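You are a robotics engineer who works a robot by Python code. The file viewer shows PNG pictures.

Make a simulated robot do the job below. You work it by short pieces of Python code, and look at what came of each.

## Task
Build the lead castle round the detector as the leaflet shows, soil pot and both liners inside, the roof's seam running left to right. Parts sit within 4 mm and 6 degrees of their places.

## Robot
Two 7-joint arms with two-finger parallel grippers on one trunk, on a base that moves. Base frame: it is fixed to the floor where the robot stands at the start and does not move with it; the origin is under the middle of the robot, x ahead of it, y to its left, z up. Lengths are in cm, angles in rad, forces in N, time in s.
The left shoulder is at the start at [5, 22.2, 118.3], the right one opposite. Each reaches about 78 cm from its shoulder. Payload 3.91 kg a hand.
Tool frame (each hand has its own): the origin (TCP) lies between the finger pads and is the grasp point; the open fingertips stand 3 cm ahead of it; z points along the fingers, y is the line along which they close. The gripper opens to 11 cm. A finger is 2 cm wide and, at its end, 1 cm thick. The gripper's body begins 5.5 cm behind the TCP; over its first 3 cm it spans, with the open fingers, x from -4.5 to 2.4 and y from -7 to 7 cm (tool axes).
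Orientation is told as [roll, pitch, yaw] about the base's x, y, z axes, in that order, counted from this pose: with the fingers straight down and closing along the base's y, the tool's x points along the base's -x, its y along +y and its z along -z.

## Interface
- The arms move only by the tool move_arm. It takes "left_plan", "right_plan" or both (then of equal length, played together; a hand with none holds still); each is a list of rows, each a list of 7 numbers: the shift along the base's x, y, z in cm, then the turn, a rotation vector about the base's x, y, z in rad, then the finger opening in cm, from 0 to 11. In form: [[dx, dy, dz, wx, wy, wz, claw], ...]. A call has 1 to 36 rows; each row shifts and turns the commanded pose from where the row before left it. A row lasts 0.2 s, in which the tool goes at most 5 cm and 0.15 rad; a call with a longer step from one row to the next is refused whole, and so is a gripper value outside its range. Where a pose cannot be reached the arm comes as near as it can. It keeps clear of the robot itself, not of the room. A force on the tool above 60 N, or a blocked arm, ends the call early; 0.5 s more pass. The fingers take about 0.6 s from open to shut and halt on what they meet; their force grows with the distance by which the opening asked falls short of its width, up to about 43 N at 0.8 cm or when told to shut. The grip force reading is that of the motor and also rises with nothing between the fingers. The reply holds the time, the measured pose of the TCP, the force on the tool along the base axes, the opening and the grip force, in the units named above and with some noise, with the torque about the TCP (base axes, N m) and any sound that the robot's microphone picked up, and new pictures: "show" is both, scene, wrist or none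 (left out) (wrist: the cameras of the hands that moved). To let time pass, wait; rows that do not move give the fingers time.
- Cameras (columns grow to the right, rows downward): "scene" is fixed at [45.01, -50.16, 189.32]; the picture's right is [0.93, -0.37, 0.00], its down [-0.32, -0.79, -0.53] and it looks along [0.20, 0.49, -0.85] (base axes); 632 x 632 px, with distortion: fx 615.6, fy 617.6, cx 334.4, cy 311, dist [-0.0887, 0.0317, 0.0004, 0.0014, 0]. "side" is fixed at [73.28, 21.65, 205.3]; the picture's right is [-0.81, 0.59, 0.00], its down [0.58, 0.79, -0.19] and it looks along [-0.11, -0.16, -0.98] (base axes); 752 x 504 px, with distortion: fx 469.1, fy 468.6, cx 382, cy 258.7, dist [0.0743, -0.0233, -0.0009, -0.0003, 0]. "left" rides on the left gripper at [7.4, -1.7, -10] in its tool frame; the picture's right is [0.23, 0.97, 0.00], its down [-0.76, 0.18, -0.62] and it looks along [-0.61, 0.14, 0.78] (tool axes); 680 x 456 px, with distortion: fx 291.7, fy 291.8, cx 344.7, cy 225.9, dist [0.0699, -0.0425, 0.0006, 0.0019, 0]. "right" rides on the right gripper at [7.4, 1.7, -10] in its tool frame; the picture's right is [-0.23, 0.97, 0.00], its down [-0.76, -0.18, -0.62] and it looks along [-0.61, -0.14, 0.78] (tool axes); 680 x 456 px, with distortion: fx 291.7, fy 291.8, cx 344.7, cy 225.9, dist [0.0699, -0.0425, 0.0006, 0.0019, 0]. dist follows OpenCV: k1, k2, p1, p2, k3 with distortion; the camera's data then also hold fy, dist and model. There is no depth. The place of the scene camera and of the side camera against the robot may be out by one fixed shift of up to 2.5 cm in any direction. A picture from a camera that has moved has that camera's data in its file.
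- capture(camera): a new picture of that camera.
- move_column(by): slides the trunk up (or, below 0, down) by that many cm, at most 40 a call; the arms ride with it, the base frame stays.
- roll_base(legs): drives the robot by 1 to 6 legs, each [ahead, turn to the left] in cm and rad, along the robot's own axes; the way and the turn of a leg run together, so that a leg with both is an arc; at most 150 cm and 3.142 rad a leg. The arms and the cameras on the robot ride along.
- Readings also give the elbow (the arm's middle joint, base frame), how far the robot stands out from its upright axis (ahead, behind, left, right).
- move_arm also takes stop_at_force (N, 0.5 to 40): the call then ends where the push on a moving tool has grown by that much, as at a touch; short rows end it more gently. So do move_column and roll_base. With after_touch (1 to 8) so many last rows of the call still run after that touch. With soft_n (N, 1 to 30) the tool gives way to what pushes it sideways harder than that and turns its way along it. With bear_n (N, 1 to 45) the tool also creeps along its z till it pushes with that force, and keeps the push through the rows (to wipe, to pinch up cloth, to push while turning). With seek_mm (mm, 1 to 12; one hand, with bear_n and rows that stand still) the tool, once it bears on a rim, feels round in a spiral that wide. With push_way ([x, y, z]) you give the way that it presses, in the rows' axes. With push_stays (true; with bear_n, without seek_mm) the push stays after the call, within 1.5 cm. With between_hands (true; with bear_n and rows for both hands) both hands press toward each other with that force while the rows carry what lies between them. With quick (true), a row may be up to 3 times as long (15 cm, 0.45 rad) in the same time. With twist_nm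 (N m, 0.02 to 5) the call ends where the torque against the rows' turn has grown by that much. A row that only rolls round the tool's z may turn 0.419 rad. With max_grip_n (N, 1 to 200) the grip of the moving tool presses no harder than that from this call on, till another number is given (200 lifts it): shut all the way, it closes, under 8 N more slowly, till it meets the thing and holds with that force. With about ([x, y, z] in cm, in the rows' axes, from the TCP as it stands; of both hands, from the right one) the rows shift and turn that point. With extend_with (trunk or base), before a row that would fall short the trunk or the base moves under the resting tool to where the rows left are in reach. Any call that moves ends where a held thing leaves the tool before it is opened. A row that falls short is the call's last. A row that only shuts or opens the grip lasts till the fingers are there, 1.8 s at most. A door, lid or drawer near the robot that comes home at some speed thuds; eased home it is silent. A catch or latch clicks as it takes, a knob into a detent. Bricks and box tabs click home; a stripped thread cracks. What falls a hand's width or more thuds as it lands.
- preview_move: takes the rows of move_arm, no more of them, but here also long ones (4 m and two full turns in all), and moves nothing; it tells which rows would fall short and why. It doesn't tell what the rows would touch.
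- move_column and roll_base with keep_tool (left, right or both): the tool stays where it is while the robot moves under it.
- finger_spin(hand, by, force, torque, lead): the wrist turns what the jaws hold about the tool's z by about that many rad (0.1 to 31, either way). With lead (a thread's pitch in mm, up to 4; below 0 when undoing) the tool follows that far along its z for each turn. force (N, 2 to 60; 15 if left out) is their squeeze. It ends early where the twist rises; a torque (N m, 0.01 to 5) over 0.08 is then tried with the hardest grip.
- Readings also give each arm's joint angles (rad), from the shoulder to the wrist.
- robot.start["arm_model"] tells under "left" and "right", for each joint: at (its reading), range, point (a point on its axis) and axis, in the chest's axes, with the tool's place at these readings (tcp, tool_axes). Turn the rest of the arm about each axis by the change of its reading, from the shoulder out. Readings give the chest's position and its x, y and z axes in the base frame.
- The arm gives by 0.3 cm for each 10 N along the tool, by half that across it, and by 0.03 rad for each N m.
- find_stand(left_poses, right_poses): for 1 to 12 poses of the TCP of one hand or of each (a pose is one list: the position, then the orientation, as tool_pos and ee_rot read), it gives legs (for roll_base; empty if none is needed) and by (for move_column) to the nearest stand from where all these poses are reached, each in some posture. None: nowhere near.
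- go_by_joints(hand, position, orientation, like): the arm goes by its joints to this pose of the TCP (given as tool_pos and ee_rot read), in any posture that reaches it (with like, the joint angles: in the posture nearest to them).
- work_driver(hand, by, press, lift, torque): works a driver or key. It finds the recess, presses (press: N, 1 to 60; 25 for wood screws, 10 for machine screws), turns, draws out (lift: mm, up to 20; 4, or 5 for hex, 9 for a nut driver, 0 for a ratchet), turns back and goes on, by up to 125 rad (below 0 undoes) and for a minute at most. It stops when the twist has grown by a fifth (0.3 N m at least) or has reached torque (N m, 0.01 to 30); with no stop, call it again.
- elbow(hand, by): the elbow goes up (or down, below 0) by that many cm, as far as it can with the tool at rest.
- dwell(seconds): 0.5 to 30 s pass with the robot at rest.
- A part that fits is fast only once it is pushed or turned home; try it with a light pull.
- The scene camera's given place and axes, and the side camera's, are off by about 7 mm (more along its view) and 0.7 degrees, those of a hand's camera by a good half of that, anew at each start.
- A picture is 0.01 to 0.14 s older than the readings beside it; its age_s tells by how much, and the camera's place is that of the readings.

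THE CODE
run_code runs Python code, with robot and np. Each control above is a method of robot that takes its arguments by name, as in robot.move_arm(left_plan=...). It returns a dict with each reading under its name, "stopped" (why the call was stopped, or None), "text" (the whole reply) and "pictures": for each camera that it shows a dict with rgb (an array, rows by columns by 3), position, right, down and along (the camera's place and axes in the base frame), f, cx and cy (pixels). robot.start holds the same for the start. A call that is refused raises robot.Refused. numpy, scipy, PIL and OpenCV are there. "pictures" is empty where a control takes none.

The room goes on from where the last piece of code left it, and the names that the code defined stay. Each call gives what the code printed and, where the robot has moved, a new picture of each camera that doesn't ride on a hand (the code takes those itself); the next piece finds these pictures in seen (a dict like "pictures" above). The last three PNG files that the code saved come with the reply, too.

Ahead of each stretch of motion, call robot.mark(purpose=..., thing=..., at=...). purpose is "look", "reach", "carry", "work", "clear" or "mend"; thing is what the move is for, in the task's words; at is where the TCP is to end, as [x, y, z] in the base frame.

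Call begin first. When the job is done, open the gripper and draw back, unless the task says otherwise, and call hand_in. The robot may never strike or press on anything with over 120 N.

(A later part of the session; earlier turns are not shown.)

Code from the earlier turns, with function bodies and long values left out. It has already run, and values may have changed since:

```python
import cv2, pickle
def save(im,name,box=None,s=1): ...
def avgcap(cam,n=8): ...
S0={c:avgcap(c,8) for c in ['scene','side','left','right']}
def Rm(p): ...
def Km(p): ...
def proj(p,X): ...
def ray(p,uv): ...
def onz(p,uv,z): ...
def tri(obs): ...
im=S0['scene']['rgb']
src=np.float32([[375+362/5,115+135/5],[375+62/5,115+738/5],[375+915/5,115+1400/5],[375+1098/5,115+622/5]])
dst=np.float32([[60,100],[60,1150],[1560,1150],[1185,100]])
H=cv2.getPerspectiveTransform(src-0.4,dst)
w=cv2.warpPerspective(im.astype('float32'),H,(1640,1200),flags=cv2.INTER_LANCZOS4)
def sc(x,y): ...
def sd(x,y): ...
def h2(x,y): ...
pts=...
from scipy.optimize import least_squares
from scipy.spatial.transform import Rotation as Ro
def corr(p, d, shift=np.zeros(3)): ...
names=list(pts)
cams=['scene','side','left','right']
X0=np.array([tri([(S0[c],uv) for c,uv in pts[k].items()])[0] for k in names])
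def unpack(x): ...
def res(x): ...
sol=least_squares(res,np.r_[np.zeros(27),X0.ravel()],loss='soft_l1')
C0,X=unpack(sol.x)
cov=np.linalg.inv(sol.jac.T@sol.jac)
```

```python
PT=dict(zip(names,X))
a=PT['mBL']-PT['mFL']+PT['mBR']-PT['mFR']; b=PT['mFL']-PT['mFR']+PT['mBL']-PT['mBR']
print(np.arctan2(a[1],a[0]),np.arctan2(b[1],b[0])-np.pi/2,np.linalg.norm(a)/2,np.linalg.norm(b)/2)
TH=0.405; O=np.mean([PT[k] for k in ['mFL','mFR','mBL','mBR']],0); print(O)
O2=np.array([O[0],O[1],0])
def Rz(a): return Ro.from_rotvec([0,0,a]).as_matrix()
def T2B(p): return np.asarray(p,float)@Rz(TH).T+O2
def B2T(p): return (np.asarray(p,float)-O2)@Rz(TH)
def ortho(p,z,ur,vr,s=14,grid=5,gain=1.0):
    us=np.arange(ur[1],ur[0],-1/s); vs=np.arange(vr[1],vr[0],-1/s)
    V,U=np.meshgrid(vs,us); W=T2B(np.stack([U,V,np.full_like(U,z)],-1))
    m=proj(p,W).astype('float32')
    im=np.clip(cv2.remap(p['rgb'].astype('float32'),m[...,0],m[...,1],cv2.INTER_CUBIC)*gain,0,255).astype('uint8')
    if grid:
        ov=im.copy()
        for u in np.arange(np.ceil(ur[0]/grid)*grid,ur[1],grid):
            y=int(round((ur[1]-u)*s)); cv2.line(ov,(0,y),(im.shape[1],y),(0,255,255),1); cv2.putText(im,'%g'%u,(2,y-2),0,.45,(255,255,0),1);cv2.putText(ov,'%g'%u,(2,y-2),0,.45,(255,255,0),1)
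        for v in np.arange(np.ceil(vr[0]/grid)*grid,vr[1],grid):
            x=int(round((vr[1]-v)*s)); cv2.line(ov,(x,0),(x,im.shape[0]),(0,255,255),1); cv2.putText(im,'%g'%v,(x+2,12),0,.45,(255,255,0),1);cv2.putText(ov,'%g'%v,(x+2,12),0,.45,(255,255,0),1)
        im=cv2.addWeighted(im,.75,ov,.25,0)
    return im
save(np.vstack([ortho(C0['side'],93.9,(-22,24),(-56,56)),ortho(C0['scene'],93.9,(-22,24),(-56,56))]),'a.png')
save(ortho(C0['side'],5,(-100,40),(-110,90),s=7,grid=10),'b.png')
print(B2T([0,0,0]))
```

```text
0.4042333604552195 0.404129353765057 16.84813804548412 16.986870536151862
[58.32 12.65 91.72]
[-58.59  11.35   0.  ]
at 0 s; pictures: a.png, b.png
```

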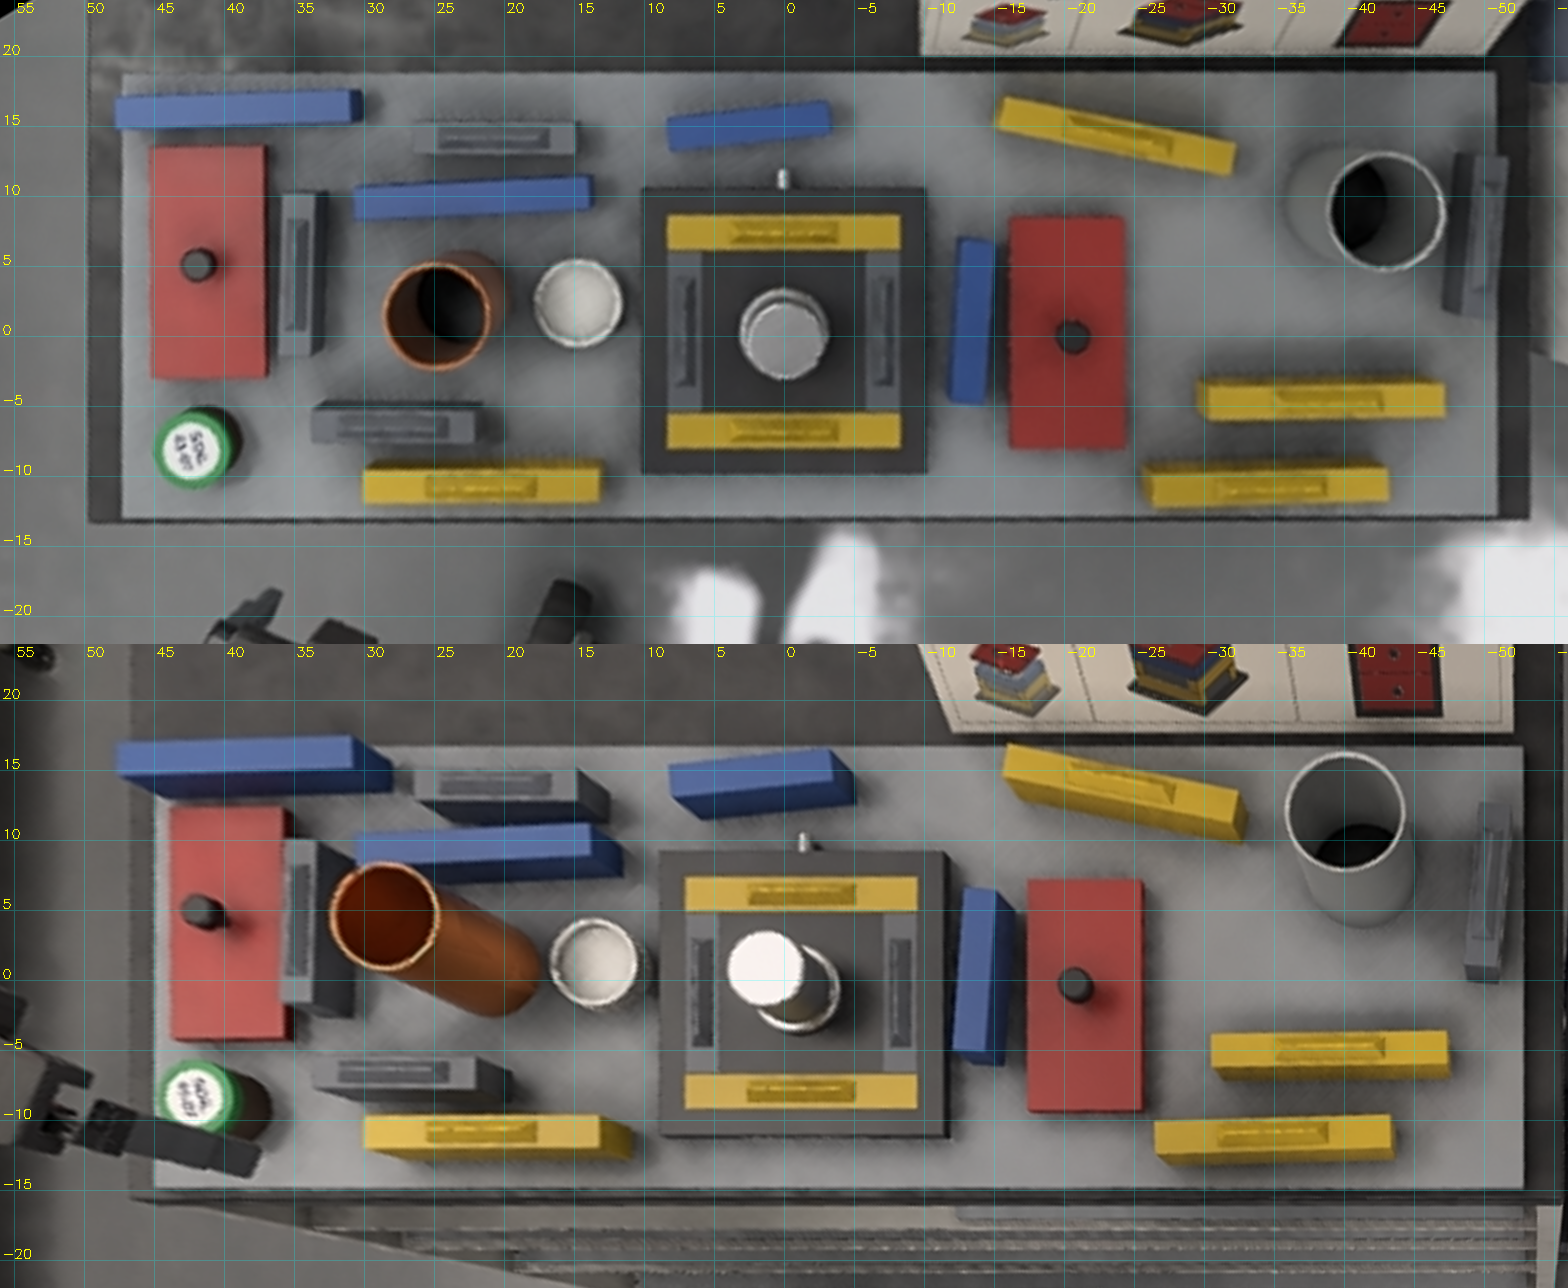

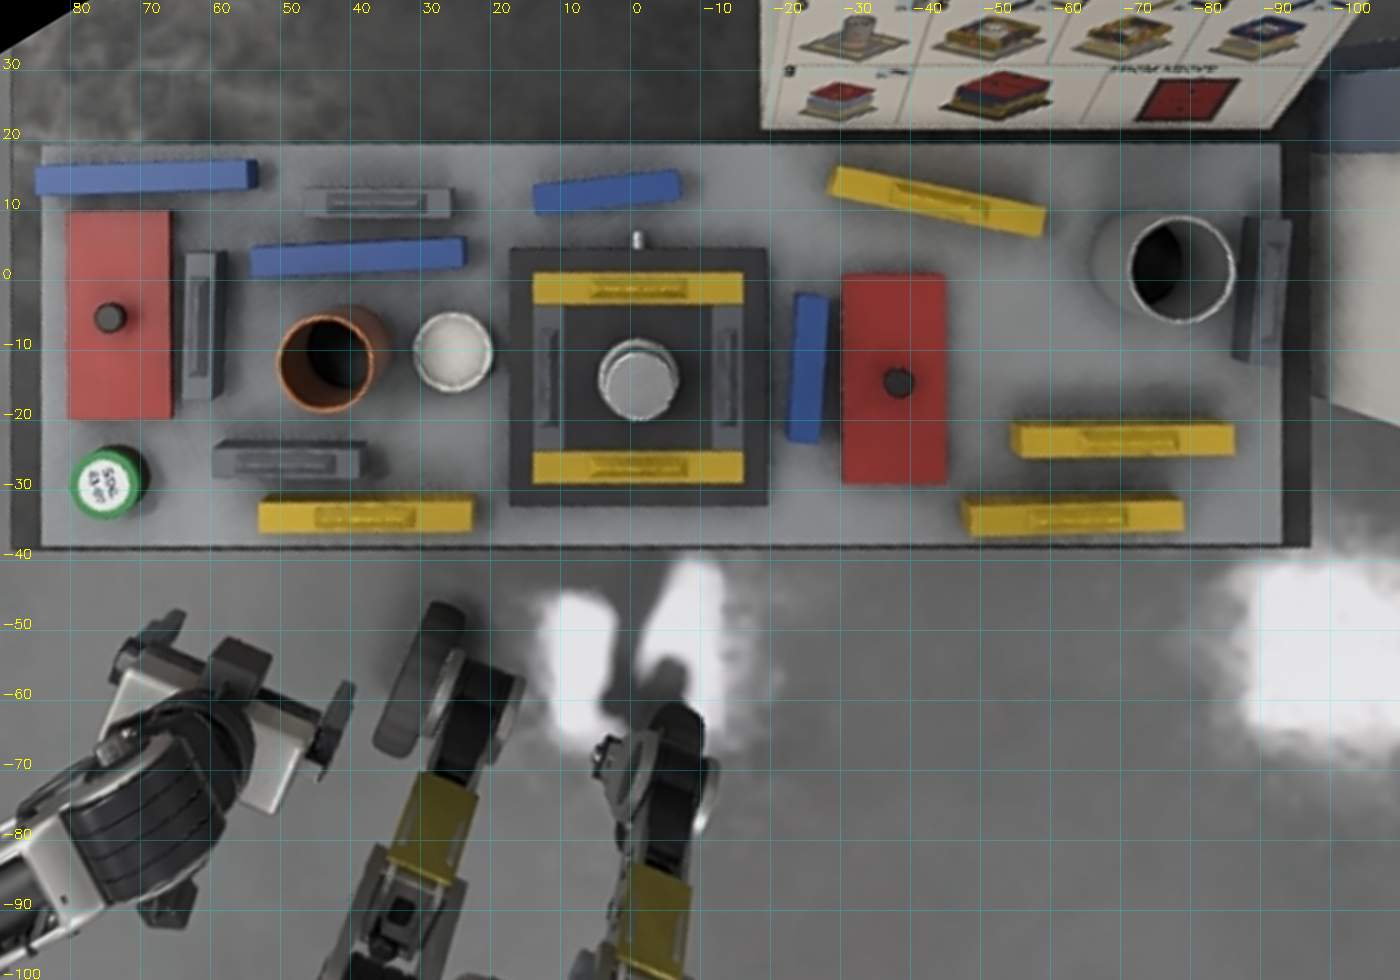

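```python
save(np.clip(S0['scene']['rgb']*1.2,0,255),'a.png',(332,300,632,632),4)
save(np.clip(S0['side']['rgb']*1.2,0,255),'b.png',(0,0,380,330),4)
save(np.clip(S0['side']['rgb']*1.2,0,255),'c.png',(372,0,752,330),4)
print(B2T(C0['scene']['position']),B2T(C0['side']['position']))
```

```text
[-35.82 -53.65 188.16] [ 18.08   1.48 204.52]
at 0 s; pictures: a.png, b.png, c.png
```

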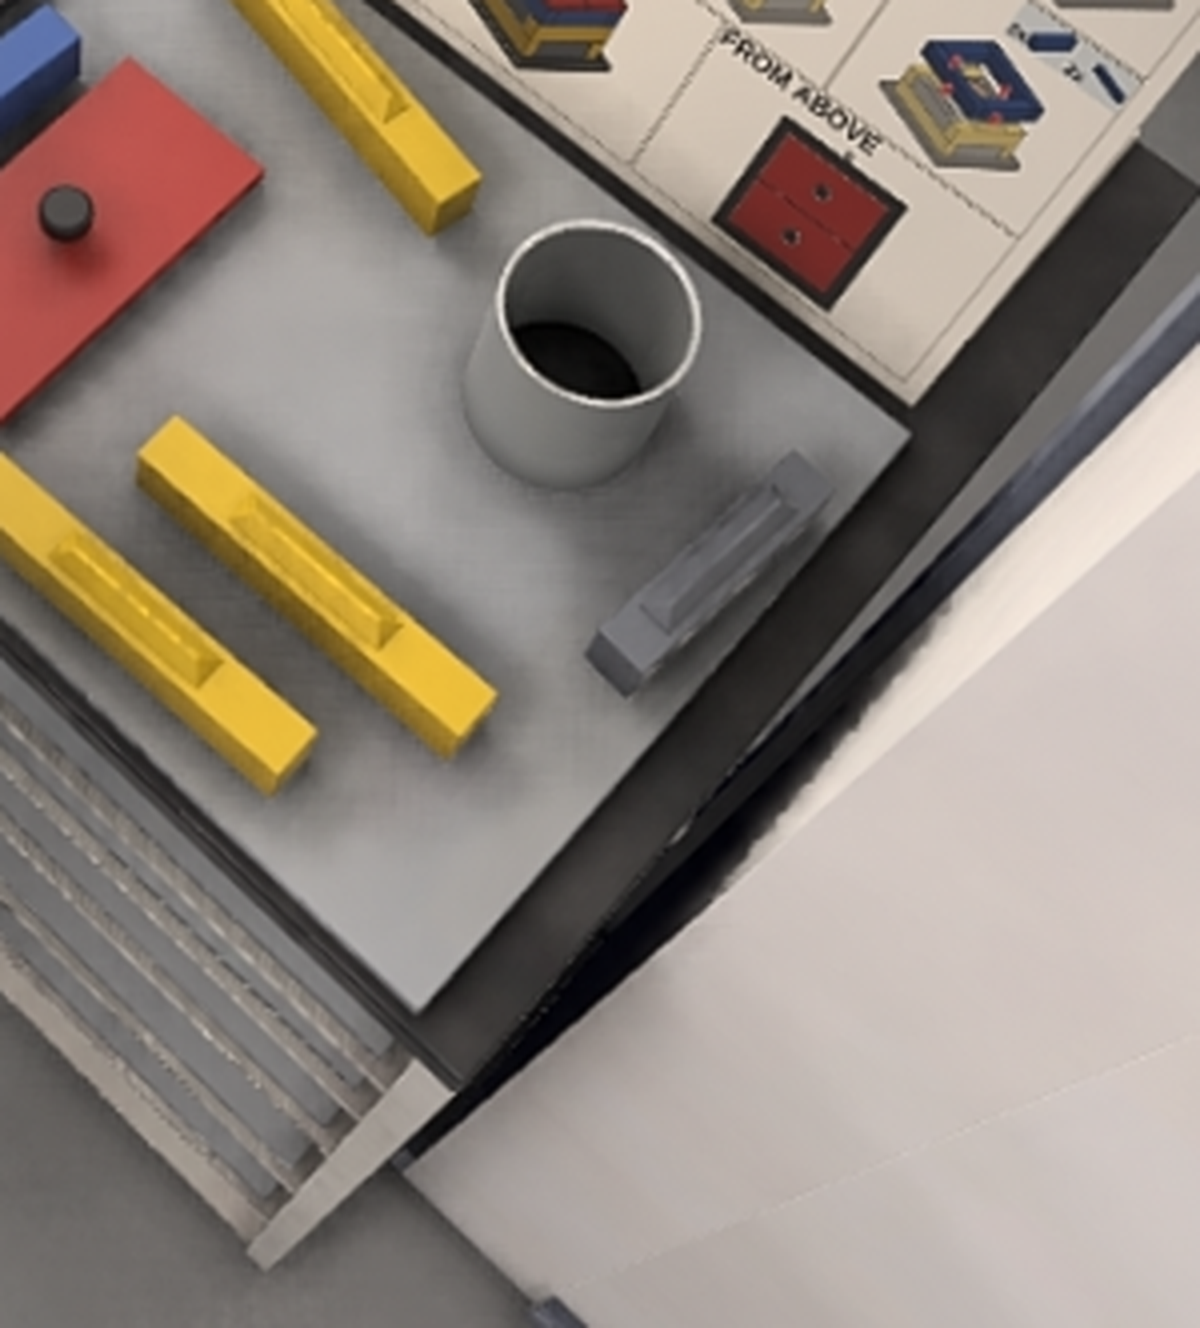

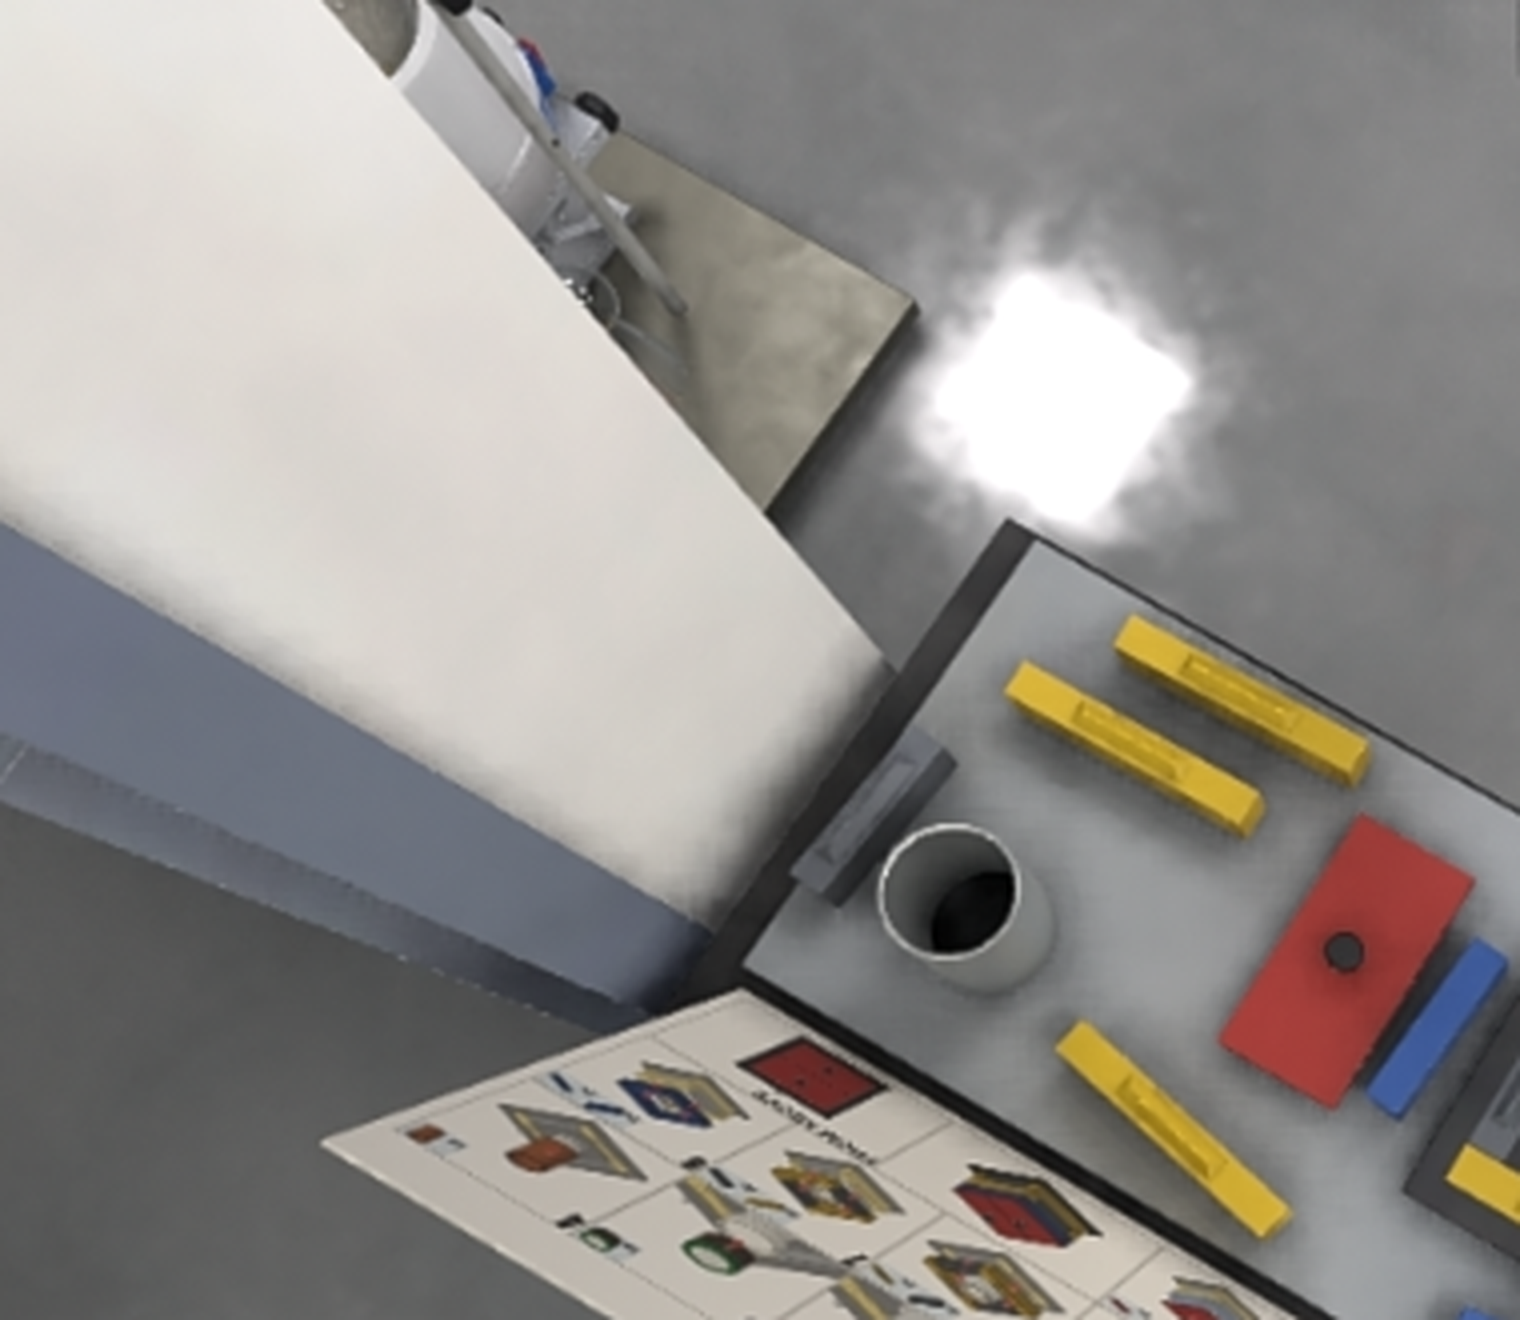

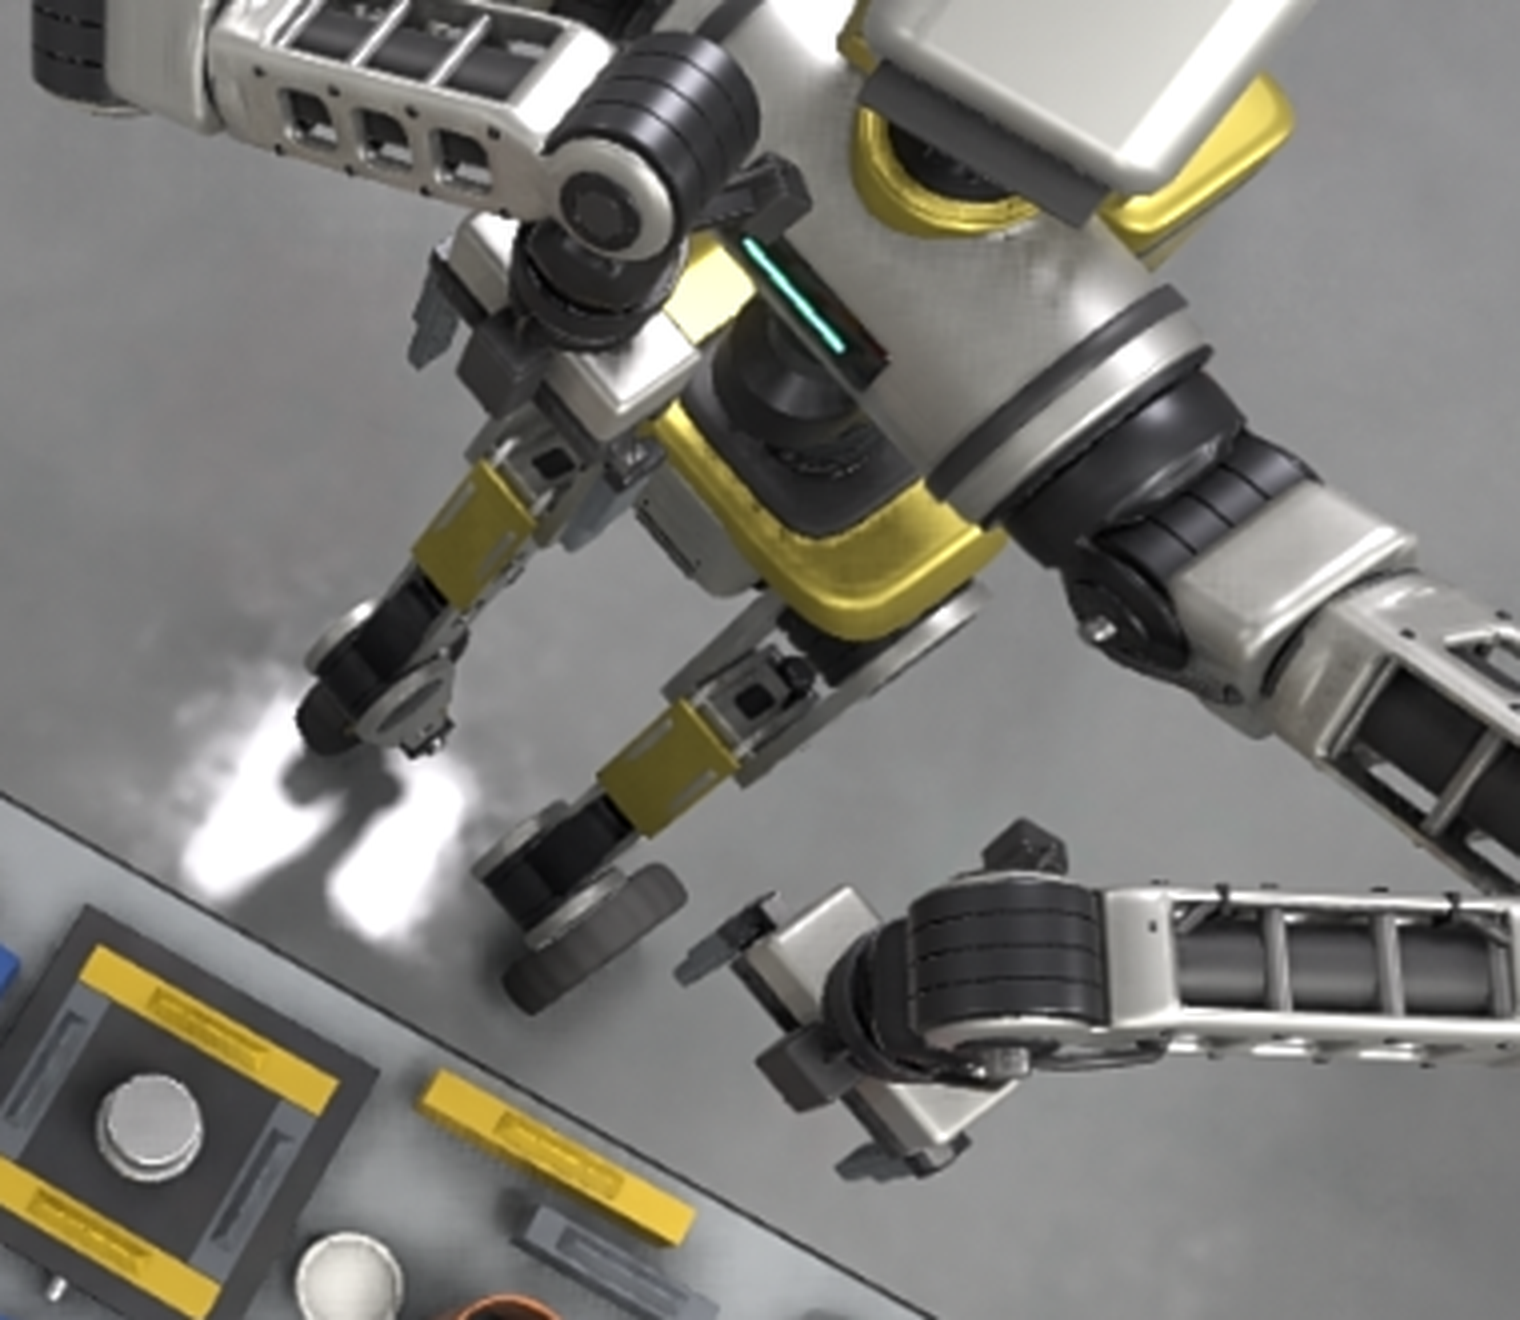

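```python
def scR(x,y): return np.array([332+x/4-.5,300+y/4-.5])
def sdL(x,y): return np.array([x/4-.5,y/4-.5])
def sdR(x,y): return np.array([372+x/4-.5,y/4-.5])
for z in [0,10]: print('wall corner',z,B2T(onz(C0['scene'],scR(408,1165),z)),B2T(onz(C0['scene'],scR(535,1295),z)))
# vertical edge: planes through each camera
def vplane(p,uv): 
    d=ray(p,uv)[0]; return B2T(p['position'])[:2],(d@Rz(TH))[:2]
def isect(a,b):
    t=np.linalg.solve(np.c_[a[1],-b[1]],b[0]-a[0]); return a[0]+t[0]*a[1]
for s1 in [(408,1165),(1200,410)]:
  for s2 in [(325,0),(895,670)]:
    print(isect(vplane(C0['scene'],scR(*s1)),vplane(C0['side'],sdL(*s2))))
print('door frame',isect(vplane(C0['scene'],scR(1200,340)),vplane(C0['side'],sdL(0,520))))
# leaflet
for k,(a,b) in dict(BL=(np.array([375+35/5-.5,115+738/5-.5]),sd(560,778)),TL=(np.array([375+377/5-.5,115+38/5-.5]),sd(358,1024)),BR=(scR(913,408),sdL(740,988))).items():
    Xx,e=tri([(C0['scene'],a),(C0['side'],b)]); print(k,B2T(Xx),e)
# mat corners
for k,(a,b) in dict(FR=(scR(415,1012),sdL(1038,540)),BR=(scR(910,433),sdL(742,963)),FL=(sc(50,482),sd(1562,795)),tFR=(scR(455,1088),sdL(1010,518)),tFL=(sc(15,470),sd(1597,807))).items():
    Xx,e=tri([(C0['scene'],a),(C0['side'],b)]); print(k,B2T(Xx),e)
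# robot hip cover, chest
for z in [70,80,90]: print('hip',z,onz(C0['side'],sdR(850,635),z),onz(C0['side'],sdR(650,420),z))
for z in [115,120,125]: print('chest',z,onz(C0['side'],sdR(865,390),z),onz(C0['side'],sdR(935,495),z))
print('wheel',onz(C0['side'],sdR(520,1000),10),onz(C0['side'],sdR(680,880),10))
```

```text
wall corner 0 [ -2.39 -58.18   0.  ] [ -2.7  -70.09   0.  ]
wall corner 10 [ -4.16 -57.94  10.  ] [ -4.46 -69.21  10.  ]
[ -2.58 -58.16]
[ -2.75 -58.14]
[ -2.38 -57.58]
[ -2.55 -57.56]
door frame [ 18.3  -58.33]
BL [ 19.91 -10.37  90.04] [array([ 0.1, -0. ]), array([ 0.1, -0. ])]
TL [ 35.37 -10.09 115.38] [array([ 0., -0.]), array([ 0., -0.])]
BR [ 20.17 -52.08  89.6 ] [array([ 0.1, -0. ]), array([ 0.1, -0. ])]
FR [-13.98 -52.67  89.91] [array([ 0.2, -0. ]), array([ 0.1, -0. ])]
BR [ 18.81 -52.64  90.13] [array([ 0.1, -0. ]), array([ 0.1, -0. ])]
FL [-13.98  48.82  90.22] [array([-0.1, -0. ]), array([-0.1,  0. ])]
tFR [-14.72 -55.61  88.63] [array([ 0.6, -0. ]), array([ 0.4, -0. ])]
tFL [-14.63  51.42  89.58] [array([-0.1, -0. ]), array([-0.1,  0. ])]
hip 70 [-10.14  11.94  70.  ] [ -9.24 -10.56  70.  ]
hip 80 [-3.86 12.63 80.  ] [-3.02 -8.2  80.  ]
hip 90 [ 2.42 13.31 90.  ] [ 3.19 -5.85 90.  ]
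chest 115 [  8.94   5.3  115.  ] [  9.86  11.8  115.  ]
chest 120 [ 12.59   6.18 120.  ] [ 13.46  12.32 120.  ]
chest 125 [ 16.24   7.07 125.  ] [ 17.07  12.85 125.  ]
wheel [ 6.6  18.55 10.  ] [-15.39  18.35  10.  ]
at 0 s; pictures: none, as the robot has not moved
```

```python
save(S0['left']['rgb'],'a.png',(235,85,555,295),5)
save(np.clip(S0['scene']['rgb']*1.4,0,255),'b.png',(0,80,140,230),8)
save(np.clip(S0['side']['rgb']*1.4,0,255),'c.png',(525,195,665,305),10)
```

```text
at 0 s; pictures: a.png, b.png, c.png
```

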